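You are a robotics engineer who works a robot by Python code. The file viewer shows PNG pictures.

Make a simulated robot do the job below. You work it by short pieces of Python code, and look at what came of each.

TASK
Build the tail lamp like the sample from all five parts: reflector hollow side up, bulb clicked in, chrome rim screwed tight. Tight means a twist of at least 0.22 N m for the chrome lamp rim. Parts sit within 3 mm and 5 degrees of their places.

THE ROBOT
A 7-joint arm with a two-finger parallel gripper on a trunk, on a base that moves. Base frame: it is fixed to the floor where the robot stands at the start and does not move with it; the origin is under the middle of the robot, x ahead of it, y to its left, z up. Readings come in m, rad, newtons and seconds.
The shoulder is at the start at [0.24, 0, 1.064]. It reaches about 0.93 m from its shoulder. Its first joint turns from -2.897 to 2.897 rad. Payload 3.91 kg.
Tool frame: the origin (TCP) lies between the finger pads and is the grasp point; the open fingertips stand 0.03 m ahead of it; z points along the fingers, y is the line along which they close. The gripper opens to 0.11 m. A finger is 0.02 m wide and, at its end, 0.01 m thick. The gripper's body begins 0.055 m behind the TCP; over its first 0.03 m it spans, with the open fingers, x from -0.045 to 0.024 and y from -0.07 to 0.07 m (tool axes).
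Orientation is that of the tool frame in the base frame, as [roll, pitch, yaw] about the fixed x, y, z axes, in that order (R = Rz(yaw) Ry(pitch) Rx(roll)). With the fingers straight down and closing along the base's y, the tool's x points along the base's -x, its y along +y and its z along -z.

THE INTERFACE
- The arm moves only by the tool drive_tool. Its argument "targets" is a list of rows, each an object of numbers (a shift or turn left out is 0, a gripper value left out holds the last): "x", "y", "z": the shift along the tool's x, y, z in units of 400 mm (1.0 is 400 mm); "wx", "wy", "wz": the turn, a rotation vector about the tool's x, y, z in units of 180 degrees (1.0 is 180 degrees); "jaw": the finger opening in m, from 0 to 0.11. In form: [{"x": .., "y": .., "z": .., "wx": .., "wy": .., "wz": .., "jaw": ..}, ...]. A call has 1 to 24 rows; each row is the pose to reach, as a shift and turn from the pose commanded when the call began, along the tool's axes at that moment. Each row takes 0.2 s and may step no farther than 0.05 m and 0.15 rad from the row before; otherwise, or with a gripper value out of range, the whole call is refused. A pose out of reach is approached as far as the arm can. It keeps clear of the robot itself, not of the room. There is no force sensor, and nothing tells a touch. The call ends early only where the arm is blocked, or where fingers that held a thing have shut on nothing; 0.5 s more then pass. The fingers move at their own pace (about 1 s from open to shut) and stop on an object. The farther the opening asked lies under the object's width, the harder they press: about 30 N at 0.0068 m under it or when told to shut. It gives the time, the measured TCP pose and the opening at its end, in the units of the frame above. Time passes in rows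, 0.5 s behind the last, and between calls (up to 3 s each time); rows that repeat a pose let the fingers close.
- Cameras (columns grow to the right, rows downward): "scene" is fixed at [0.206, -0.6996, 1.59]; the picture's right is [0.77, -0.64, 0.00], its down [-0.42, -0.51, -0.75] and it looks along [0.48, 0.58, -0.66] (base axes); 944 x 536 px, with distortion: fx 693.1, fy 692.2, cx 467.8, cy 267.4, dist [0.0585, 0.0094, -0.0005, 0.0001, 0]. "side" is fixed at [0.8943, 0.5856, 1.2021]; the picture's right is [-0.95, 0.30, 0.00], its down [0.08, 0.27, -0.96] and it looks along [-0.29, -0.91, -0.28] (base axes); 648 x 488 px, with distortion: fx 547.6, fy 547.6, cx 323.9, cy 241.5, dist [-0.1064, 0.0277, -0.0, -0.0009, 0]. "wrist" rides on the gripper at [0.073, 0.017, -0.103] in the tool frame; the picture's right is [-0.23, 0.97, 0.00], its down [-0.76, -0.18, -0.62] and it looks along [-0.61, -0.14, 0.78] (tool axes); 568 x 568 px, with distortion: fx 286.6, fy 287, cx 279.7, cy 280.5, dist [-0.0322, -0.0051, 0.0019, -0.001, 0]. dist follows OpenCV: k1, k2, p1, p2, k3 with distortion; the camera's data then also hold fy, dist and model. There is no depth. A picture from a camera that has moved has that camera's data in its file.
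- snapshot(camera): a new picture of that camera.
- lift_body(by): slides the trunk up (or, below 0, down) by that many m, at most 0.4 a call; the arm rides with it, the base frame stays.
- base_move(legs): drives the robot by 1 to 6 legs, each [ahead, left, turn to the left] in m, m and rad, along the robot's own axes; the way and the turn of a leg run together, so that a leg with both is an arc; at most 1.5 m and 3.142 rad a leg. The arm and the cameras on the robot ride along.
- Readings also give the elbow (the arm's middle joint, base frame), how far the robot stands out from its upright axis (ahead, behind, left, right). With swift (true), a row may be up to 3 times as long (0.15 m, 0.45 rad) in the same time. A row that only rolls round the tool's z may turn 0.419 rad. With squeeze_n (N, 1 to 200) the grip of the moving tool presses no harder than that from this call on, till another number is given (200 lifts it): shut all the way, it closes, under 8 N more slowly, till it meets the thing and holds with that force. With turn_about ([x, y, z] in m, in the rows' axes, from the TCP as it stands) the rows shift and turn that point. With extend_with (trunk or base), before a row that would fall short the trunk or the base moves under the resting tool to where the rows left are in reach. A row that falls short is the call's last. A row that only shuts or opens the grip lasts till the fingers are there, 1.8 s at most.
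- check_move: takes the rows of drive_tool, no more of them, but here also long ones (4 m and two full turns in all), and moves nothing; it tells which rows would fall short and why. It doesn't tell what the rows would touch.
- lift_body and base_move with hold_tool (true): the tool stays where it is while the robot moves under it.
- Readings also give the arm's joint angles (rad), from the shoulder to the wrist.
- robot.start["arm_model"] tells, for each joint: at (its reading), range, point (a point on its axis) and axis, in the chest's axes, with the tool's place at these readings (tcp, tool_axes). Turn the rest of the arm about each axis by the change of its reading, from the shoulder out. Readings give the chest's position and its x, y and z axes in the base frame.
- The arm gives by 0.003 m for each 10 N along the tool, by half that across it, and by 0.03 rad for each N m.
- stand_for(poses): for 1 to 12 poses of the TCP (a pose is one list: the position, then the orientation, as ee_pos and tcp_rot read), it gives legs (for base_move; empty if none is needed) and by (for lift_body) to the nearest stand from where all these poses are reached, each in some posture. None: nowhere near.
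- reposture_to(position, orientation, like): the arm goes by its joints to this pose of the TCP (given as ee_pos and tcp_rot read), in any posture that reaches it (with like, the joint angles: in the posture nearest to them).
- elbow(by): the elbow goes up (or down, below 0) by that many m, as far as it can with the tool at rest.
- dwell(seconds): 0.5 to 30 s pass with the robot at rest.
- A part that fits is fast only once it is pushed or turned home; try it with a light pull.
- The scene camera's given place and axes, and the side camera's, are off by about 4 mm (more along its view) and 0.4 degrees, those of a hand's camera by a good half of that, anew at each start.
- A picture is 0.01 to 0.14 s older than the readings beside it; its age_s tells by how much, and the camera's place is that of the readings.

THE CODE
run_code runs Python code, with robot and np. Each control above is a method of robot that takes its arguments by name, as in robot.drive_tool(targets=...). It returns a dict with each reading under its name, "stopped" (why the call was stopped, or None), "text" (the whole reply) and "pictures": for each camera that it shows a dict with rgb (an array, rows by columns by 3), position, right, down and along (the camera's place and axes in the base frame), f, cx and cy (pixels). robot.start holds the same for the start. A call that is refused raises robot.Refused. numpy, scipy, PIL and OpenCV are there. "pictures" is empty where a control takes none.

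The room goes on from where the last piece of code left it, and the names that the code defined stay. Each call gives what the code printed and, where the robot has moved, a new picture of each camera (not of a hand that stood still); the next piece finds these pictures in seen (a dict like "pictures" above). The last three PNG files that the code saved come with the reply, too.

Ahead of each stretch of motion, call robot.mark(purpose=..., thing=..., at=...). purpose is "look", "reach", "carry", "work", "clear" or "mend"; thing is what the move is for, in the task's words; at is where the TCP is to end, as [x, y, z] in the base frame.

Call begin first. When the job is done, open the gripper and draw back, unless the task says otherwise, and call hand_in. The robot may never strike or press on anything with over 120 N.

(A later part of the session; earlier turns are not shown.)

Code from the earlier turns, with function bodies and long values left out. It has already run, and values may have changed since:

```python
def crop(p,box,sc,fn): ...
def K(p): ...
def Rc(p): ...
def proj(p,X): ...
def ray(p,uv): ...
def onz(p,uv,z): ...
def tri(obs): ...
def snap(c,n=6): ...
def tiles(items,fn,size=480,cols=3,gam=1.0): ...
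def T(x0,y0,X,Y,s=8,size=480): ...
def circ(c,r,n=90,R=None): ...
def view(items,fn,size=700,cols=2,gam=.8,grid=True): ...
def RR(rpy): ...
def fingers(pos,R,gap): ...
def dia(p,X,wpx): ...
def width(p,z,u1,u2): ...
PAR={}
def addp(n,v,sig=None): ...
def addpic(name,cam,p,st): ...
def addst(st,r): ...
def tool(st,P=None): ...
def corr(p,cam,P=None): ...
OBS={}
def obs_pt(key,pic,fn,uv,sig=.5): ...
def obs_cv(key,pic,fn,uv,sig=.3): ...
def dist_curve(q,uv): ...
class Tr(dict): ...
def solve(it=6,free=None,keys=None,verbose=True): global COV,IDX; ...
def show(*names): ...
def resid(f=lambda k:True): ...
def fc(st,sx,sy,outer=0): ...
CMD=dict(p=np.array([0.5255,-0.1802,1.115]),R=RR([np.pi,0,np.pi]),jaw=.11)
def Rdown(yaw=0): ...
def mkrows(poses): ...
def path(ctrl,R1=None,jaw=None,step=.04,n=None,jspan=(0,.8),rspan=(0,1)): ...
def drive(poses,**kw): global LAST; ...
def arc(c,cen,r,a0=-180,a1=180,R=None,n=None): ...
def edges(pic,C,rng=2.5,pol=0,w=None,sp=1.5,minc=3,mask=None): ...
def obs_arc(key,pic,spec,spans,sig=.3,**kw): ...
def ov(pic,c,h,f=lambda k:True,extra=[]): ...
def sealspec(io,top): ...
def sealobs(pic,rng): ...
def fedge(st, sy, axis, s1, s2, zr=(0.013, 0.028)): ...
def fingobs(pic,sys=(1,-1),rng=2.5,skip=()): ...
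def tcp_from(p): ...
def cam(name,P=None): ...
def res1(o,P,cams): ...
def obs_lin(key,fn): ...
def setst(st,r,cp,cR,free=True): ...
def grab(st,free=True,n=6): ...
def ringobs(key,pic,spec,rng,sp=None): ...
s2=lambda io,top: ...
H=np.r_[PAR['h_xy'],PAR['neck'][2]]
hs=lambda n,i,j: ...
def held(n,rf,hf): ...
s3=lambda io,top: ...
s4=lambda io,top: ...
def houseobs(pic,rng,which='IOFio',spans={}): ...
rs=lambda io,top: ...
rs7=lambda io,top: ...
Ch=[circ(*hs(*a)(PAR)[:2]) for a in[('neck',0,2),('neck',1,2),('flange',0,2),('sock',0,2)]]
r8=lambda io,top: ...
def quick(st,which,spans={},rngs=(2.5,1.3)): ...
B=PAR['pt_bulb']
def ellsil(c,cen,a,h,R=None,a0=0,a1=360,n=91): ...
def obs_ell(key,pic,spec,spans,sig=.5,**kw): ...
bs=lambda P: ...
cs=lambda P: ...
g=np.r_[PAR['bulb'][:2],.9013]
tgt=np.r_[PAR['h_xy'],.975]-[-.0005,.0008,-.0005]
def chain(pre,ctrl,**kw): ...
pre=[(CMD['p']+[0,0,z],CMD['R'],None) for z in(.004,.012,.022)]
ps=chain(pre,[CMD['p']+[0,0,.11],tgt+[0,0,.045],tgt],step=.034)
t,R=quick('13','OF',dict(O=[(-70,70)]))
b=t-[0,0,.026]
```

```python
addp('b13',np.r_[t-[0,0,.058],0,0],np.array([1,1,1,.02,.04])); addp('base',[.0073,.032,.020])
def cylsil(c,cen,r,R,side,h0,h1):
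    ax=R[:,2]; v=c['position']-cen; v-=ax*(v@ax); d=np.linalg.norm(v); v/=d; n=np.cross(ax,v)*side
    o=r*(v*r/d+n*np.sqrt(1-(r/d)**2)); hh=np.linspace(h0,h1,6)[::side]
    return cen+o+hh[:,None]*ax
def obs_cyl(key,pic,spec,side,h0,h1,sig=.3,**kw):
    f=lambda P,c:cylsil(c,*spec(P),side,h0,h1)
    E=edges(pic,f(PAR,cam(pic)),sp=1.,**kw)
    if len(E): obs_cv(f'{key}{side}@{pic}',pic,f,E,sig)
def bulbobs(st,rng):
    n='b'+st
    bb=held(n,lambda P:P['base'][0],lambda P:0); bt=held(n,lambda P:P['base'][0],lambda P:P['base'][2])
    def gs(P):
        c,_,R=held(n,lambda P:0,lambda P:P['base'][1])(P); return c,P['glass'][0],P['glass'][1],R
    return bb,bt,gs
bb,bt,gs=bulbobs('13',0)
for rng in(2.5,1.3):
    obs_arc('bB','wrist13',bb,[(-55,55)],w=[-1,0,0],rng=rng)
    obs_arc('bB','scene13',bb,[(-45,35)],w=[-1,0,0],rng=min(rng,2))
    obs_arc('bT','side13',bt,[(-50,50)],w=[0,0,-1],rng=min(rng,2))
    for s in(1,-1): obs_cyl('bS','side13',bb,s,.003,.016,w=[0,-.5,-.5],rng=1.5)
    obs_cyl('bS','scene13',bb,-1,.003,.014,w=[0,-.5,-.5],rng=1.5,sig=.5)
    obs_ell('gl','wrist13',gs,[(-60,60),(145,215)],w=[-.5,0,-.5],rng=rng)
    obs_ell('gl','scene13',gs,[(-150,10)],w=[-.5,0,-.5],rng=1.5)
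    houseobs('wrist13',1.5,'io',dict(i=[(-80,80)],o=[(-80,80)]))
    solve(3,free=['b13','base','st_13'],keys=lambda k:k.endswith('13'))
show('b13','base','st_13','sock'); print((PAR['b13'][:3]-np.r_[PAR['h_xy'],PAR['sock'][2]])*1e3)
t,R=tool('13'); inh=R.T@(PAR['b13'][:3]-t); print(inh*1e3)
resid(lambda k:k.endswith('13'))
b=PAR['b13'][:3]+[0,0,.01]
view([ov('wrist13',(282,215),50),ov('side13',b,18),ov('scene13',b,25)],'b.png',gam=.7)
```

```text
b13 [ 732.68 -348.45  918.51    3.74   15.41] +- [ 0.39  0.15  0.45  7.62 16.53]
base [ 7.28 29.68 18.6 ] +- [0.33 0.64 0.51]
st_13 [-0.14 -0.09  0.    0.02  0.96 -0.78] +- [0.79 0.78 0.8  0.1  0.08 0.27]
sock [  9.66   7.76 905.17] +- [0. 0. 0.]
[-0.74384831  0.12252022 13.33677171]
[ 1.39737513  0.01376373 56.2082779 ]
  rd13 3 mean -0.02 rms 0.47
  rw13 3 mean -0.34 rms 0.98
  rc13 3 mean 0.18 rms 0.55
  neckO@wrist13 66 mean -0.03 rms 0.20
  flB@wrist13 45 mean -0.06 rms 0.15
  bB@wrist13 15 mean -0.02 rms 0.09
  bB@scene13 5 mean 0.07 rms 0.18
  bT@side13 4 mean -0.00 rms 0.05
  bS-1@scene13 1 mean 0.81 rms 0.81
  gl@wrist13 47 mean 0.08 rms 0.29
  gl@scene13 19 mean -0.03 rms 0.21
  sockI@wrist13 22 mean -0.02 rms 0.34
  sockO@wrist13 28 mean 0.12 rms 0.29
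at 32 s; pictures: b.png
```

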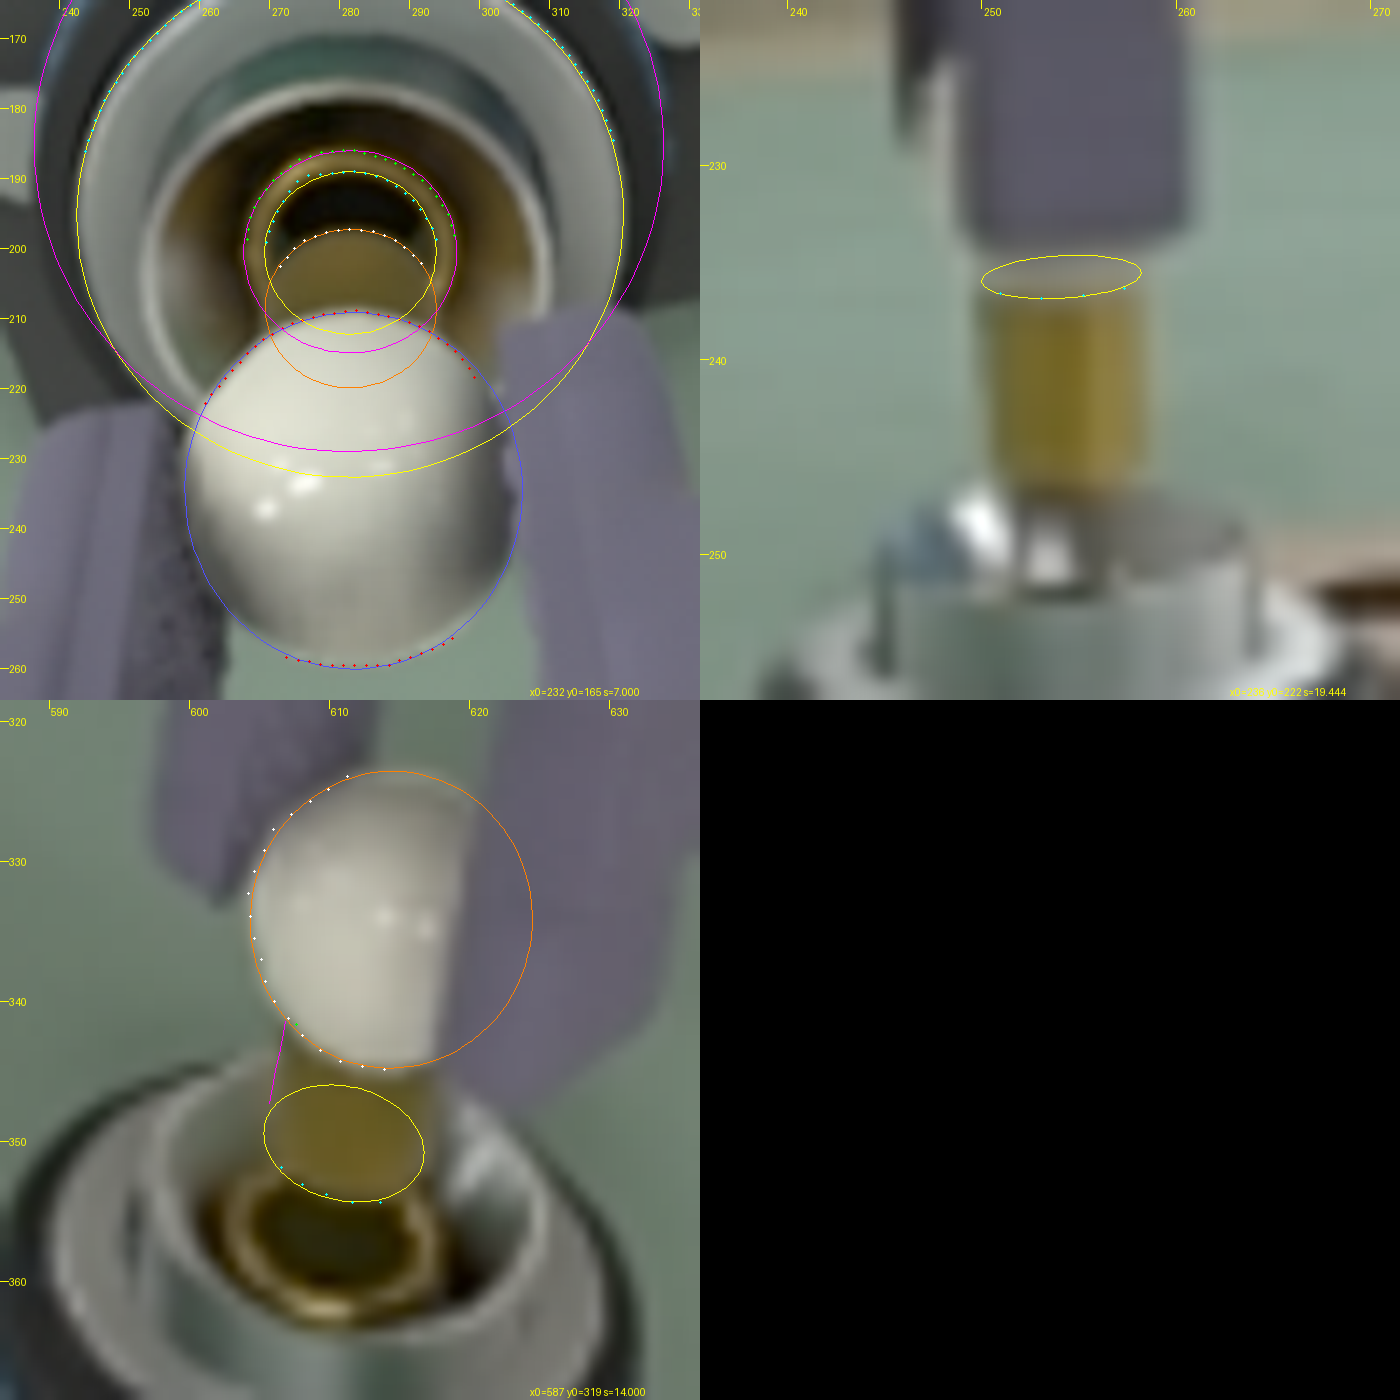

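```python
for rng in(1.5,1.3):
    for s in(1,-1): obs_cyl('bS','side13',bb,s,.003,.016,w=[.2,.6,.2],rng=1.5)
    obs_cyl('bS','scene13',bb,-1,.003,.014,w=[0,.2,.8],rng=1.5,sig=.5)
    solve(3,free=['b13','base','st_13'],keys=lambda k:k.endswith('13'))
show('b13','base','st_13'); print((PAR['b13'][:3]-np.r_[PAR['h_xy'],PAR['sock'][2]])*1e3)
t,R=tool('13'); inh=R.T@(PAR['b13'][:3]-t); print(inh*1e3)
resid(lambda k:k.endswith('13') and k[0]=='b')
view([ov('side13',b,18,extra=Ch),ov('scene13',b,25,extra=Ch)],'b.png',gam=.7)
```

```text
b13 [ 732.98 -348.51  918.38    1.04   10.03] +- [ 0.18  0.14  0.35  7.35 12.44]
base [ 7.46 29.61 18.81] +- [0.13 0.59 0.44]
st_13 [-0.16 -0.03  0.    0.02  0.97 -0.74] +- [0.79 0.77 0.8  0.1  0.08 0.26]
[-0.44304699  0.06066358 13.2097143 ]
[ 1.09709913 -0.05337728 56.37277572]
  bB@wrist13 15 mean -0.04 rms 0.13
  bB@scene13 5 mean 0.12 rms 0.17
  bT@side13 4 mean -0.00 rms 0.05
  bS-1@scene13 4 mean 0.30 rms 0.51
  bS1@side13 6 mean 0.04 rms 0.06
  bS-1@side13 6 mean -0.05 rms 0.20
at 32 s; pictures: b.png
```

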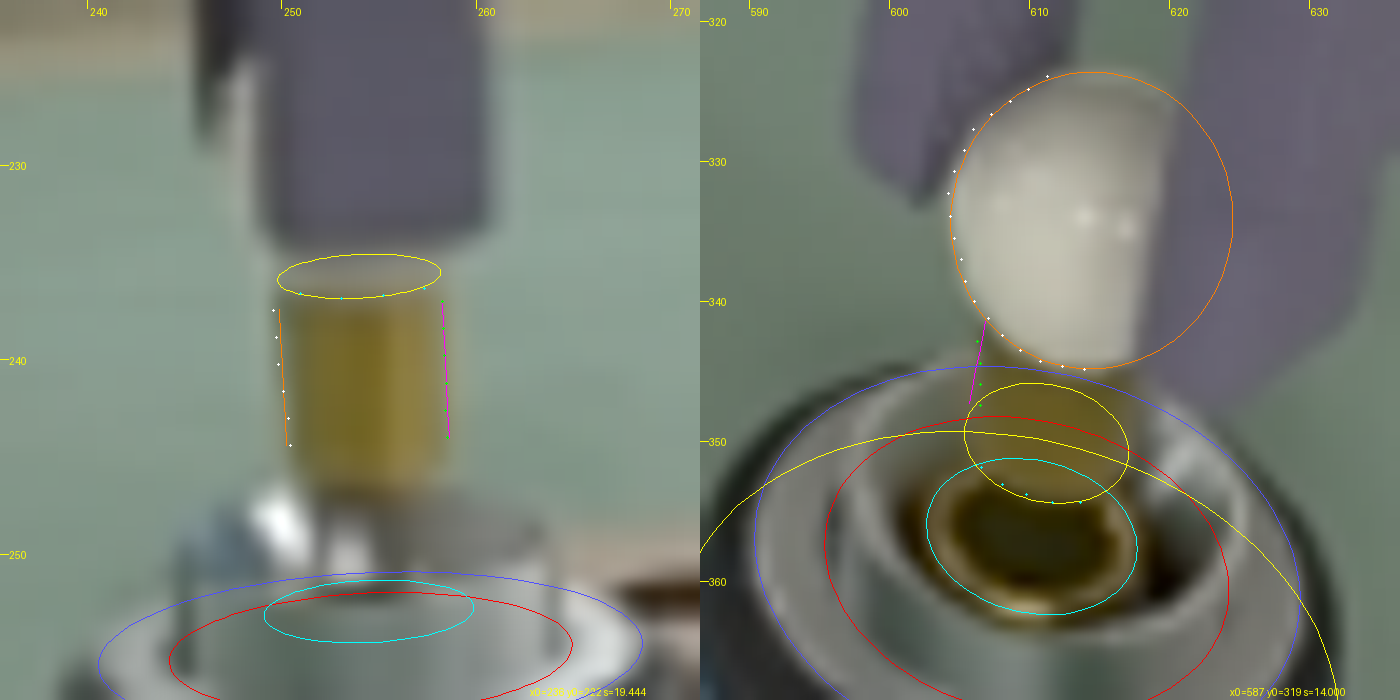

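```python
b=CMD['p']+[.0003,0,0]
r=drive([(b+[0,0,-z],CMD['R'],None) for z in(.003,.008,.011,.0123)])
grab('14')
t,R=quick('14','OF',dict(O=[(-70,70)]))
def rel(t,R): return np.round((t+R@inh-np.r_[PAR['h_xy'],PAR['sock'][2]])*1e3,2)
print(rel(t,R)); show('st_14')
def bview(st,t,R):
    b=t+R@inh; g=b+[.0003,0,.0296]
    view([(cam('wrist'+st),(282,215),55),(cam('wrist'+st),(282,215),55,[circ(b,.0074),ellsil(cam('wrist'+st),g,.01237,.01435)]),(cam('side'+st),H+[0,0,.015],22,[circ(b+[0,0,.0188],.0074)]),(cam('scene'+st),H+[0,0,.015],28,[ellsil(cam('scene'+st),g,.01237,.01435)])],'b.png',gam=.7)
bview('14',t,R)
```

```text
t 33.0 pos [0.734, -0.3493, 0.9625] err mm [-0.2  0.1 -0.7] mrad [-1.6 -2.   0.6] gap 0.0232 q [-0.049, 1.745, 1.515, 1.311, 1.419, 1.669, 1.868] chest [0.1403, -0.0004, 1.0629]  
14 rd-cmd [-0.2  0.1 -0.7] cam-cmd [-0.2  0.9 -0.7] rot [-1.6 -2.   0.6] [ 0.1 -2.3  2.3]
[-0.17 -1.03  1.01]
st_14 [-0.14 -0.08  0.   -0.   -0.13 -0.64] +- [0.79 0.79 0.8  0.1  0.1  0.31]
at 33 s; pictures: scene, wrist, side, b.png
```

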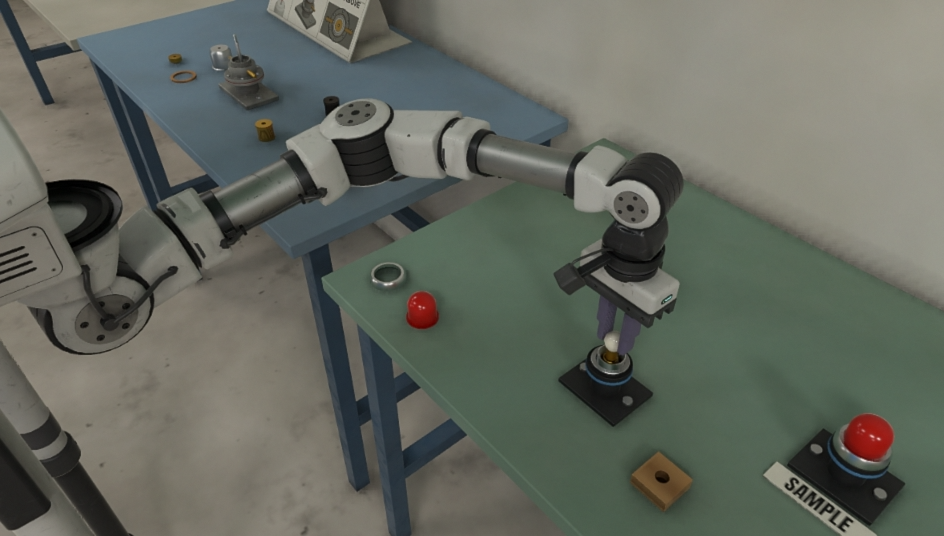

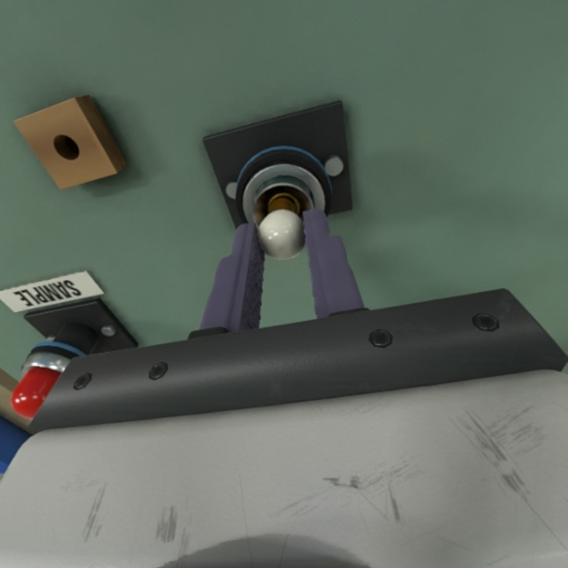

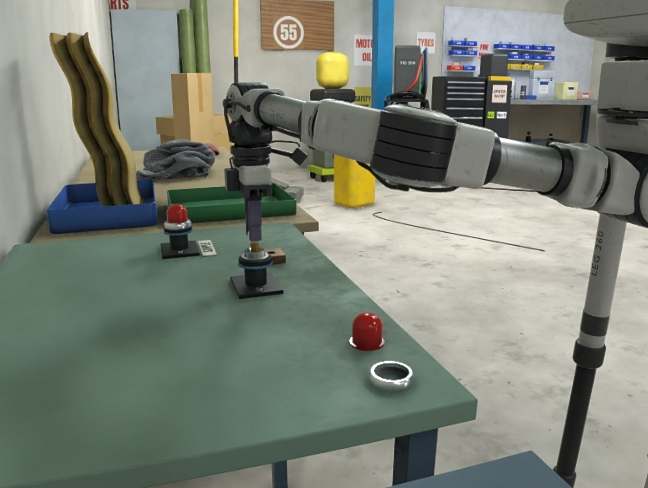

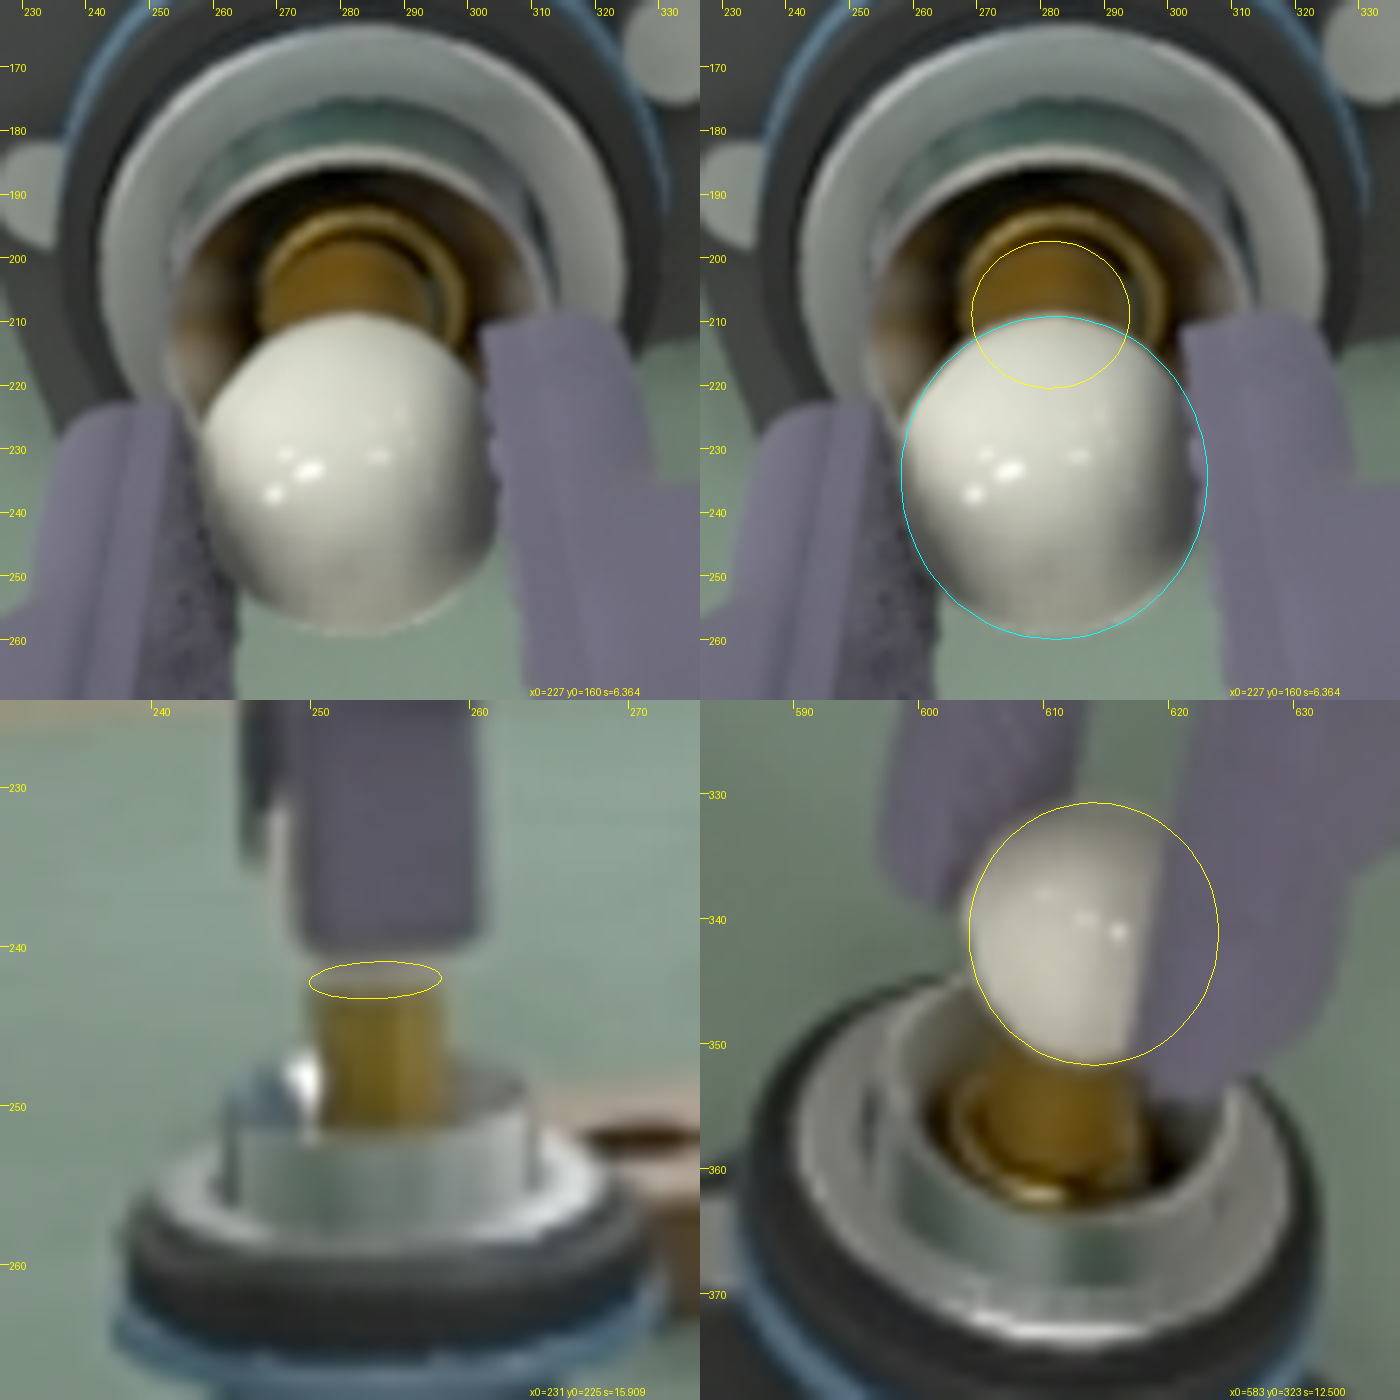

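```python
b=CMD['p']+[.0001,.0007,0]
r=drive([(b+[0,0,-z],CMD['R'],None) for z in(.0003,.001,.002,.0035)])
grab('15',free=False)
t,R=quick('15','OF',dict(O=[(-70,70)]))
print(rel(t,R)); show('st_15'); bview('15',t,R)
```

```text
t 34.1 pos [0.7346, -0.3493, 0.959] err mm [ 0.3 -0.6 -0.7] mrad [-1.6 -4.   0.6] gap 0.0232 q [-0.054, 1.74, 1.518, 1.318, 1.422, 1.662, 1.866] chest [0.1403, -0.0004, 1.0629]  
15 rd-cmd [ 0.3 -0.6 -0.7] cam-cmd [ 0.8  1.1 -0.7] rot [-1.6 -4.   0.6] [-0.5 -4.3  1.8]
[-0.03  0.07 -2.82]
st_15 [ 0.04  0.07 -0.   -0.07  0.28 -0.98] +- [0.79 0.79 0.8  0.12 0.09 0.4 ]
at 34 s; pictures: scene, wrist, side, b.png
```

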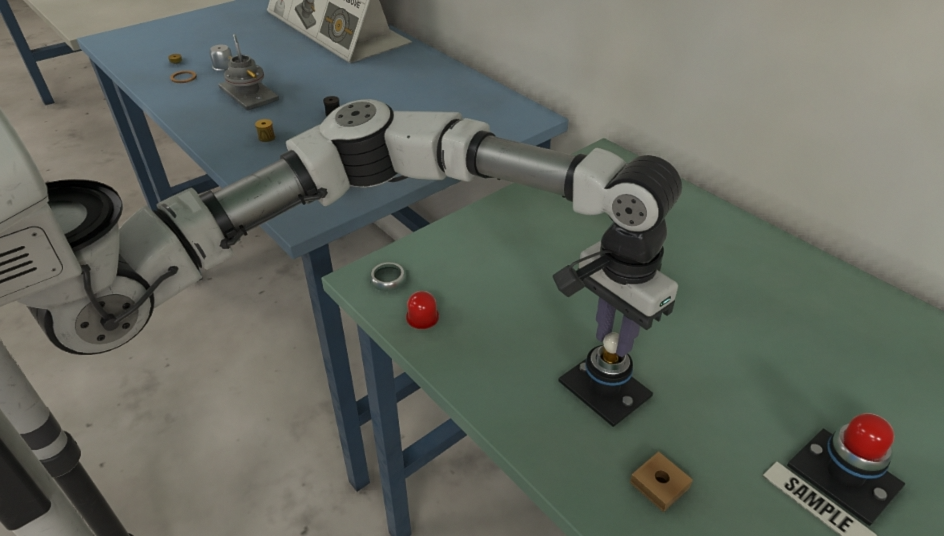

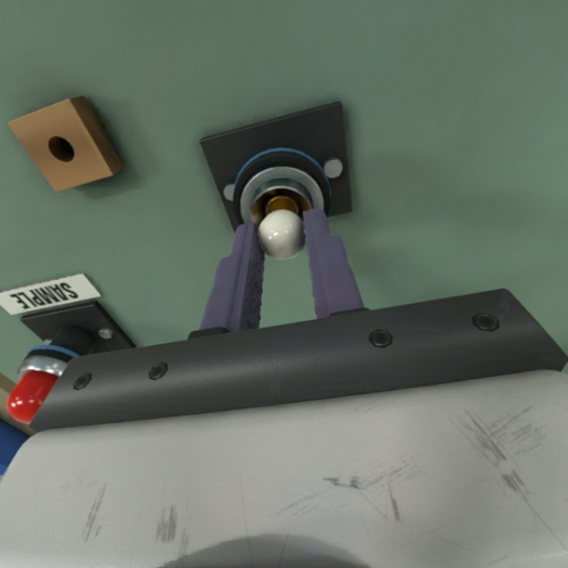

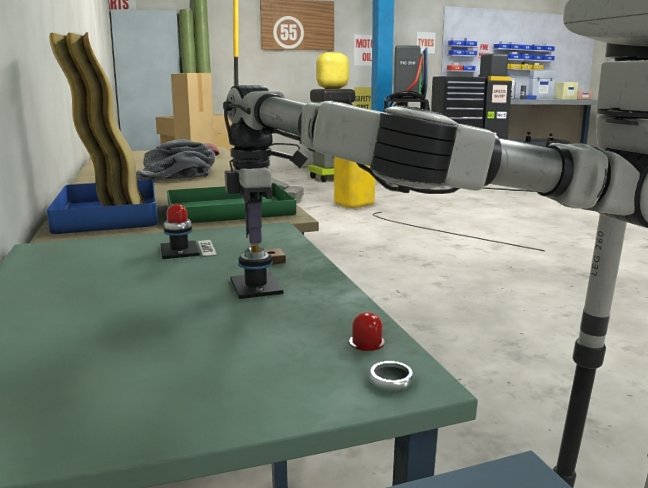

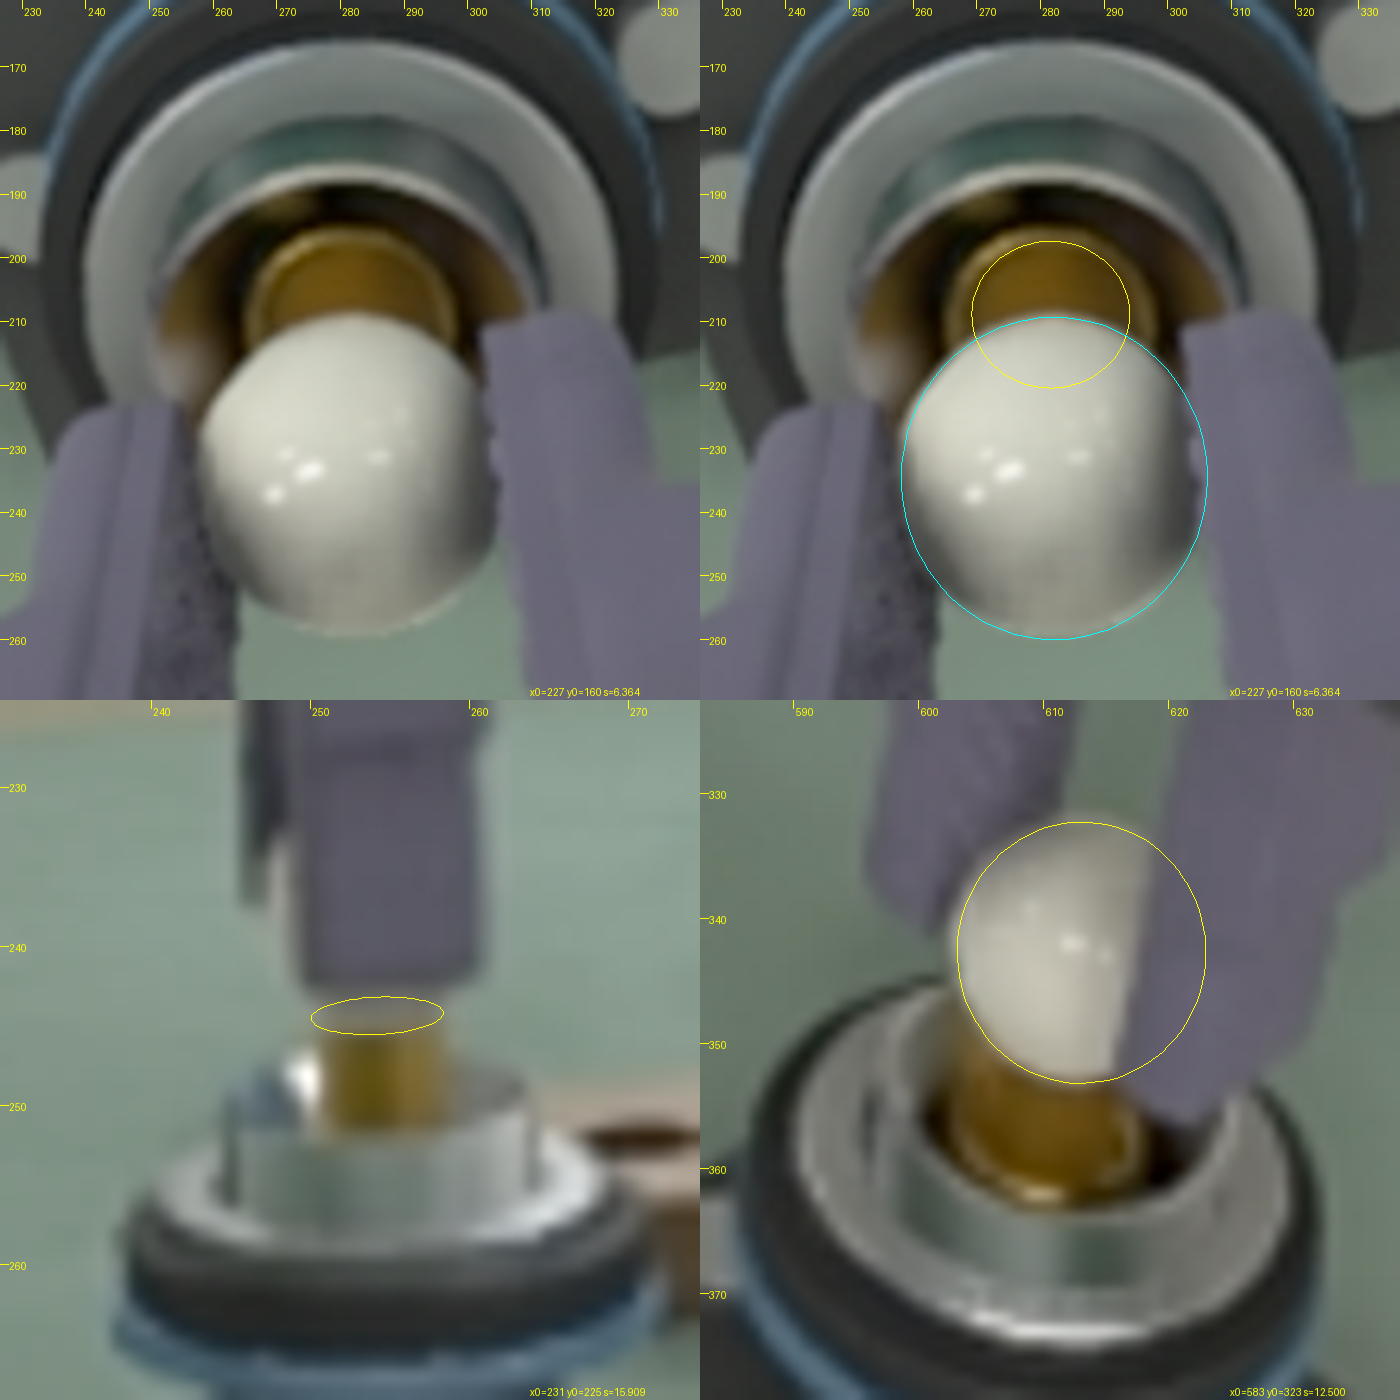

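```python
b=CMD['p'].copy()
robot.mark(purpose="work",thing="bulb",at=(b-[0,0,.0135]).tolist())
r=drive([(b+[0,0,-z],CMD['R'],None) for z in(.002,.005,.008,.011,.0135,.016,.018)])
grab('16',free=False)
t,R=quick('16','OF',dict(O=[(-70,70)]))
print(rel(t,R)); show('st_16'); bview('16',t,R)
```

```text
t 35.7 pos [0.7339, -0.348, 0.9465] err mm [-0.4  0.7  4.8] mrad [-2.6 -7.  -0.6] gap 0.0232 q [-0.058, 1.724, 1.531, 1.328, 1.438, 1.641, 1.862] chest [0.1398, -0.0002, 1.0632]  
16 rd-cmd [-0.4  0.7  4.8] cam-cmd [0.4 0.6 4.7] rot [-2.6 -7.  -0.6] [-4.2 -8.2  2.3]
[  0.73  -0.1  -15.06]
st_16 [-0.03 -0.04  0.    0.5   0.25  4.79] +- [0.8  0.79 0.8  0.12 0.09 0.39]
at 36 s; pictures: scene, wrist, side, b.png
```

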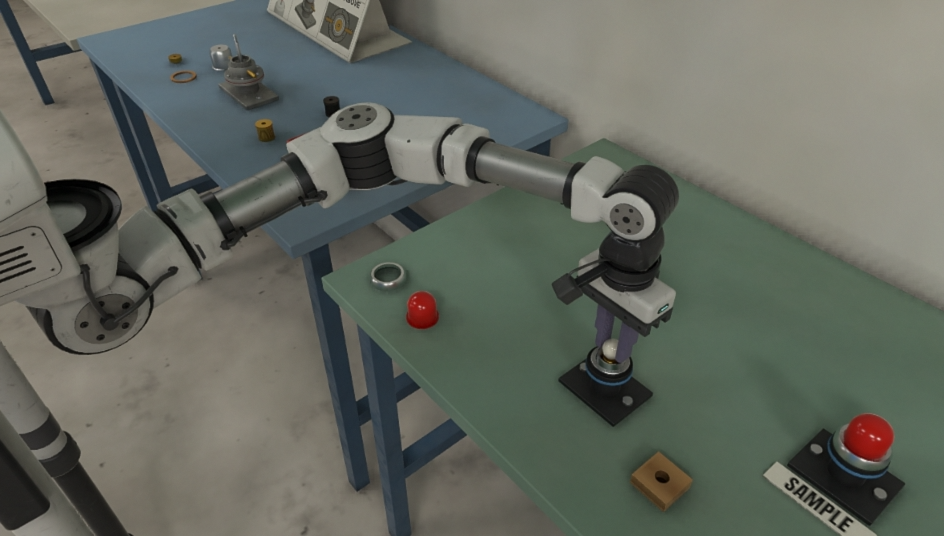

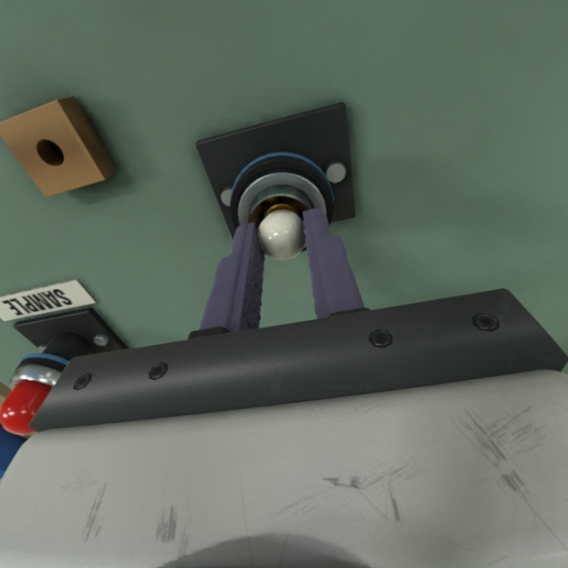

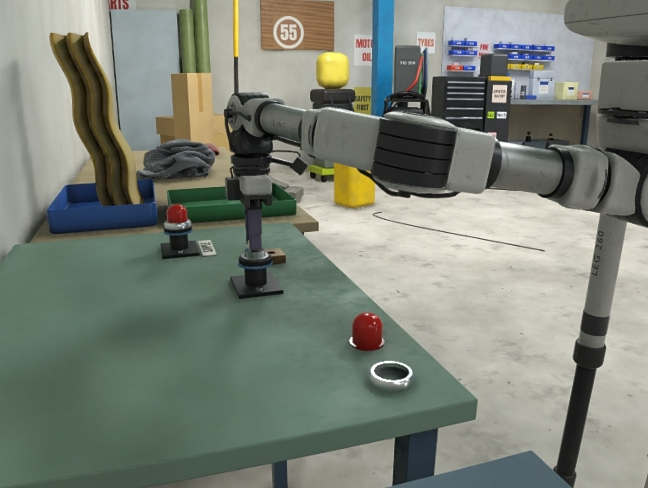

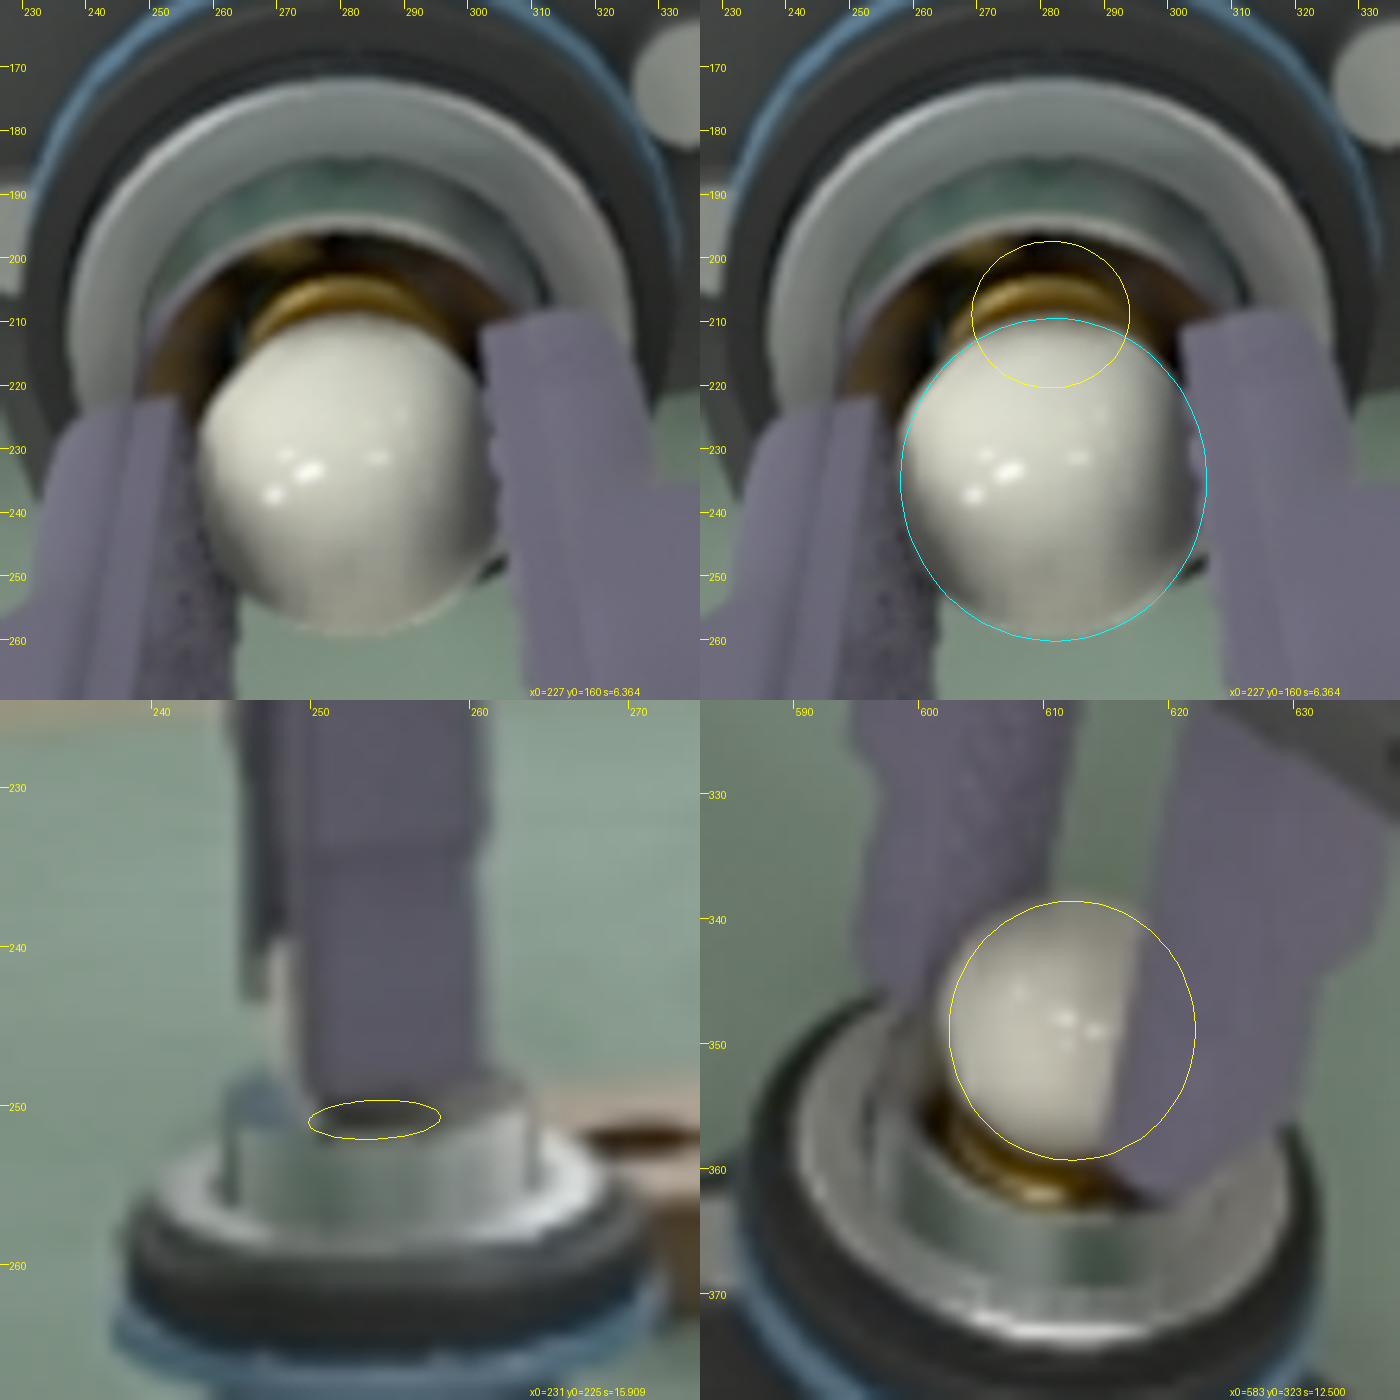

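```python
addp('sfloor',[.890])
for pic in['wrist5','wrist4','wrist10']:
    obs_arc('sfl',pic,lambda P:(np.r_[P['h_xy'],P['sfloor']],P['sock'][1],None),[(145,215)],pol=1,rng=2.5,minc=2)
solve(3,free=['sfloor'],keys=lambda k:k.startswith('sfl')); show('sfloor'); print('depth',PAR['sock'][2]-PAR['sfloor'])
b=CMD['p'].copy()
robot.mark(purpose="work",thing="bulb",at=[b[0],b[1],.947])
r=drive([(np.r_[b[:2],z],CMD['R'],None) for z in(.945,.9475,.9490)])
grab('17',free=False)
t,R=quick('17','OF',dict(O=[(-70,70)]))
print(rel(t,R)); show('st_17'); bview('17',t,R)
```

```text
sfloor [890.64] +- [0.08]
depth [0.01452928]
t 36.5 pos [0.7343, -0.3482, 0.9465] err mm [-0.   0.5 -2.5] mrad [-1.6 -2.   0.6] gap 0.0232 q [-0.056, 1.726, 1.531, 1.325, 1.433, 1.646, 1.864] chest [0.1404, -0.0005, 1.0627]  
17 rd-cmd [-0.   0.5 -2.5] cam-cmd [ 0.6  1.  -1.8] rot [-1.6 -2.   0.6] [-0.5 -4.4  1.1]
[  0.75  -0.05 -14.73]
st_17 [-0.07 -0.08  0.    0.76  0.16 -2.18] +- [0.8  0.79 0.8  0.12 0.09 0.39]
at 37 s; pictures: scene, wrist, side, b.png
```

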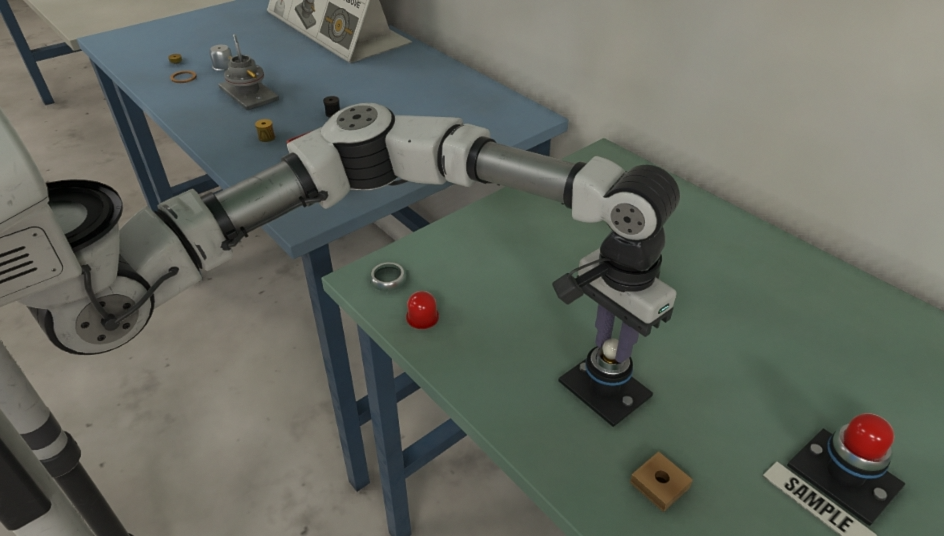

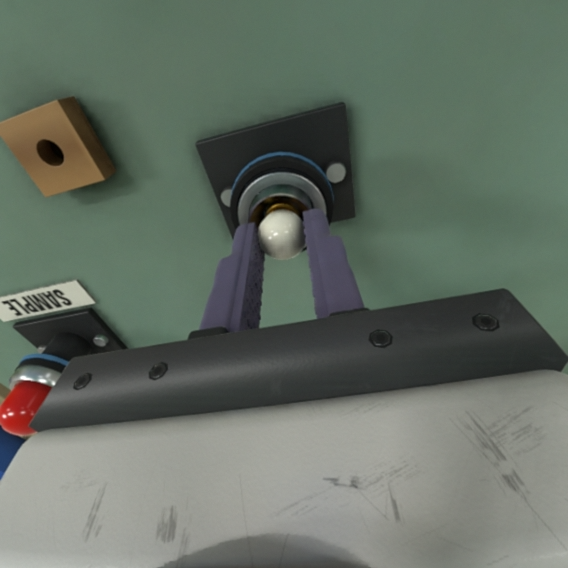

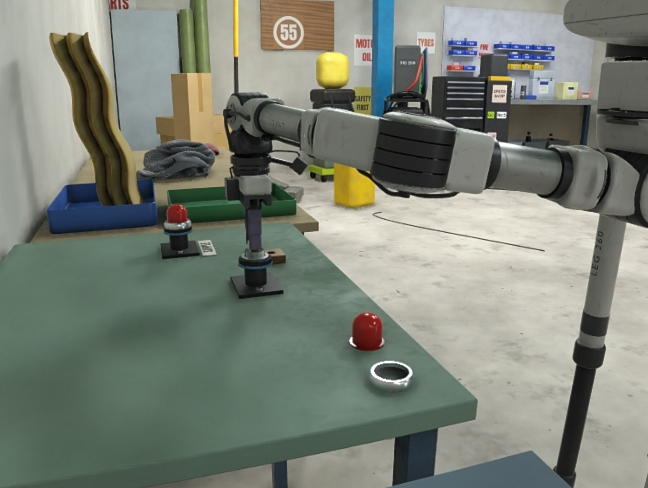

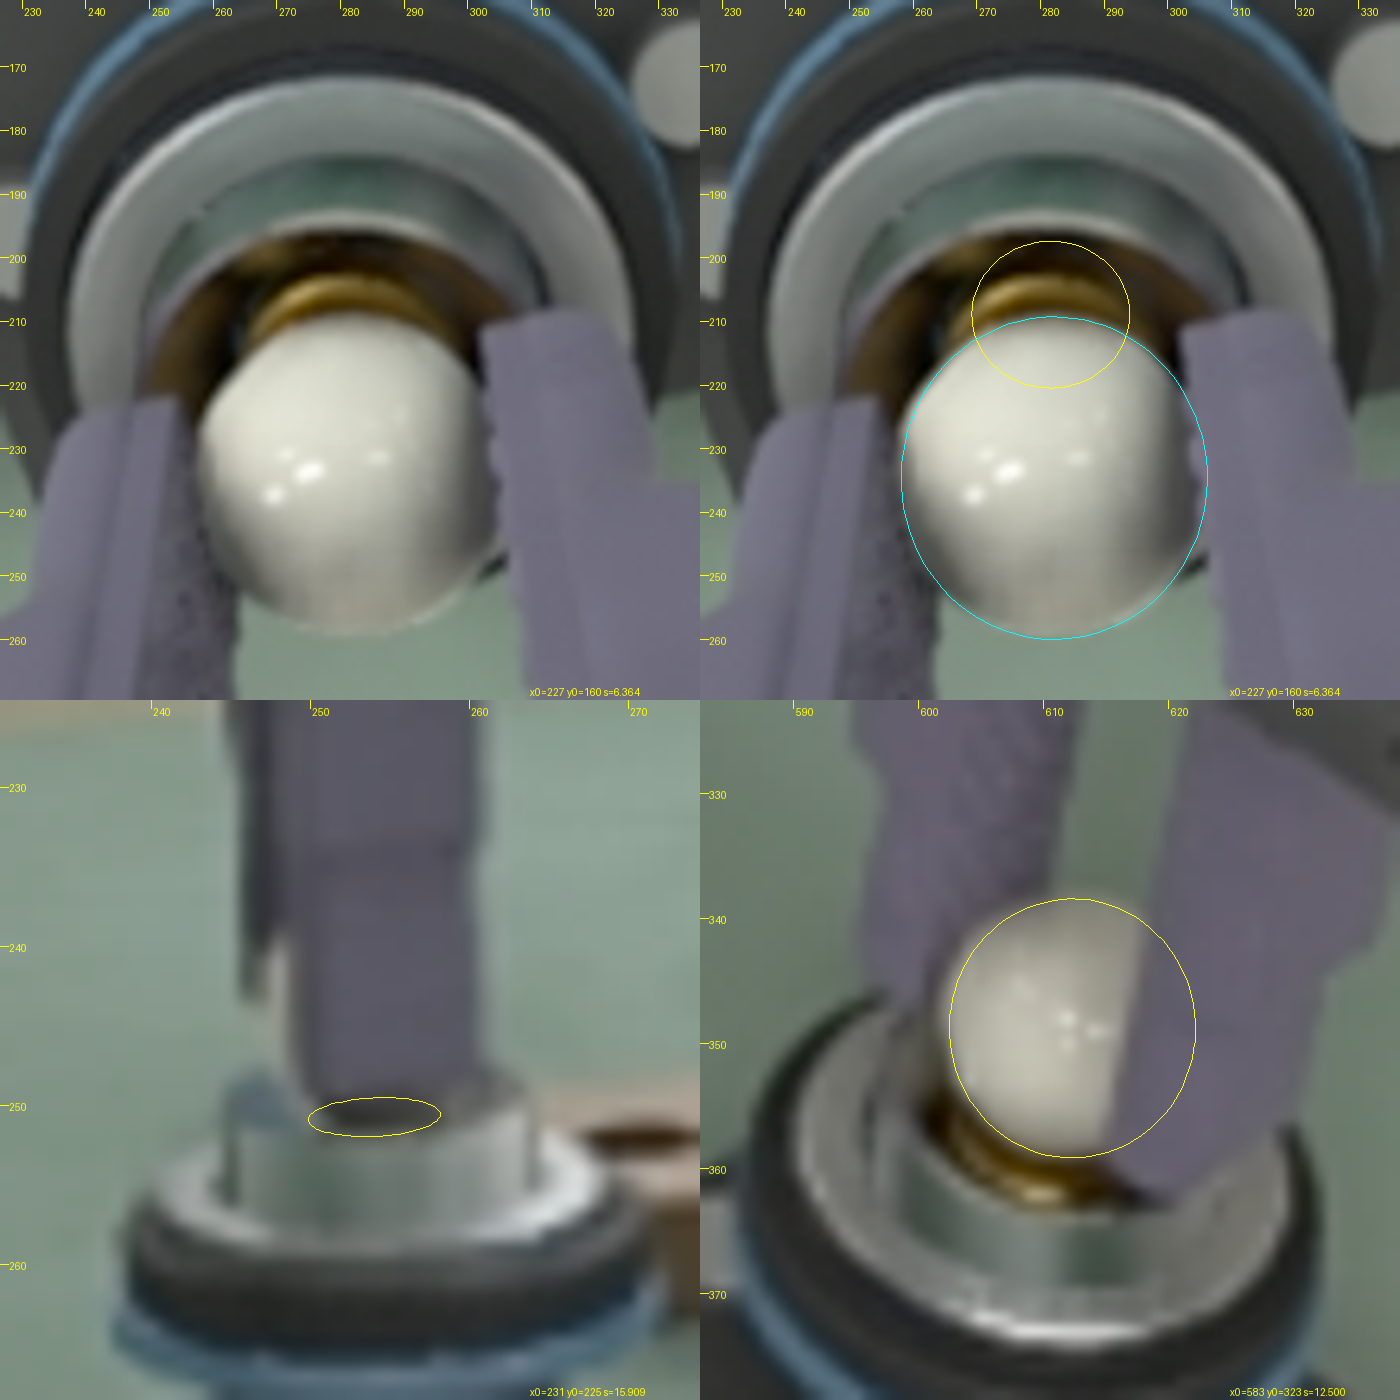

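```python
L=PAR['pt_lensbase'].copy(); print(L, tri([(cam('scene0'),T(392,280,240,600)),(cam('side0'),T(337,302,243,565))]))
robot.mark(purpose="clear",thing="bulb",at=(CMD['p']+[0,0,.026]).tolist())
b=CMD['p'].copy()
r=drive([(b-[0,0,.0015],CMD['R'],None),(b-[0,0,.0015],CMD['R'],.036)]+[(b+[0,0,z],CMD['R'],.066) for z in(.008,.026)])
tgt=np.r_[L[:2],.934]-[0,.0006,-.0005]
robot.mark(purpose="reach",thing="red lens",at=[tgt[0],tgt[1],.880])
ps=path([CMD['p']+[-.015,.04,.03],tgt+[0,0,.06],tgt],step=.045)
r=drive(ps)
grab('18')
Cl=[circ(np.r_[L[:2],.841],.0255),circ(np.r_[L[:2],.843],.0255),circ(np.r_[L[:2],.843],.021),circ(np.r_[L[:2],.870],.021)]
view([(cam('wrist18'),L+[0,0,.025],70,Cl),(cam('side0'),L+[0,0,.025],28,Cl),(cam('scene18'),H+[0,0,.01],30),(cam('side18'),H+[0,0,.01],25)],'b.png',gam=.7)
```

```text
[ 0.6232488  -0.07858119  0.84122987] (array([ 0.62392561, -0.0794893 ,  0.88710638]), [array([-0.3,  0.1]), array([-0.3, -0.1])])
t 38.0 pos [0.7338, -0.3466, 0.9742] err mm [-0.5  2.1 -0.8] mrad [-1.6 -2.   0.6] gap 0.0664 q [-0.052, 1.761, 1.504, 1.309, 1.407, 1.681, 1.871] chest [0.1404, -0.0004, 1.0629]  
t 40.4 pos [0.6228, -0.0783, 0.9336] err mm [-0.4  0.9 -0.9] mrad [-1.6 -2.   0.6] gap 0.0664 q [-0.892, 1.644, 1.398, 2.176, 1.414, 1.667, 1.843] chest [0.1412, 0.0008, 1.0643]  
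18 rd-cmd [-0.4  0.9 -0.9] cam-cmd [-0.8  1.8 -0.5] rot [-1.6 -2.   0.6] [-2.8 -3.2  2.2]
at 40 s; pictures: scene, wrist, side, b.png
```

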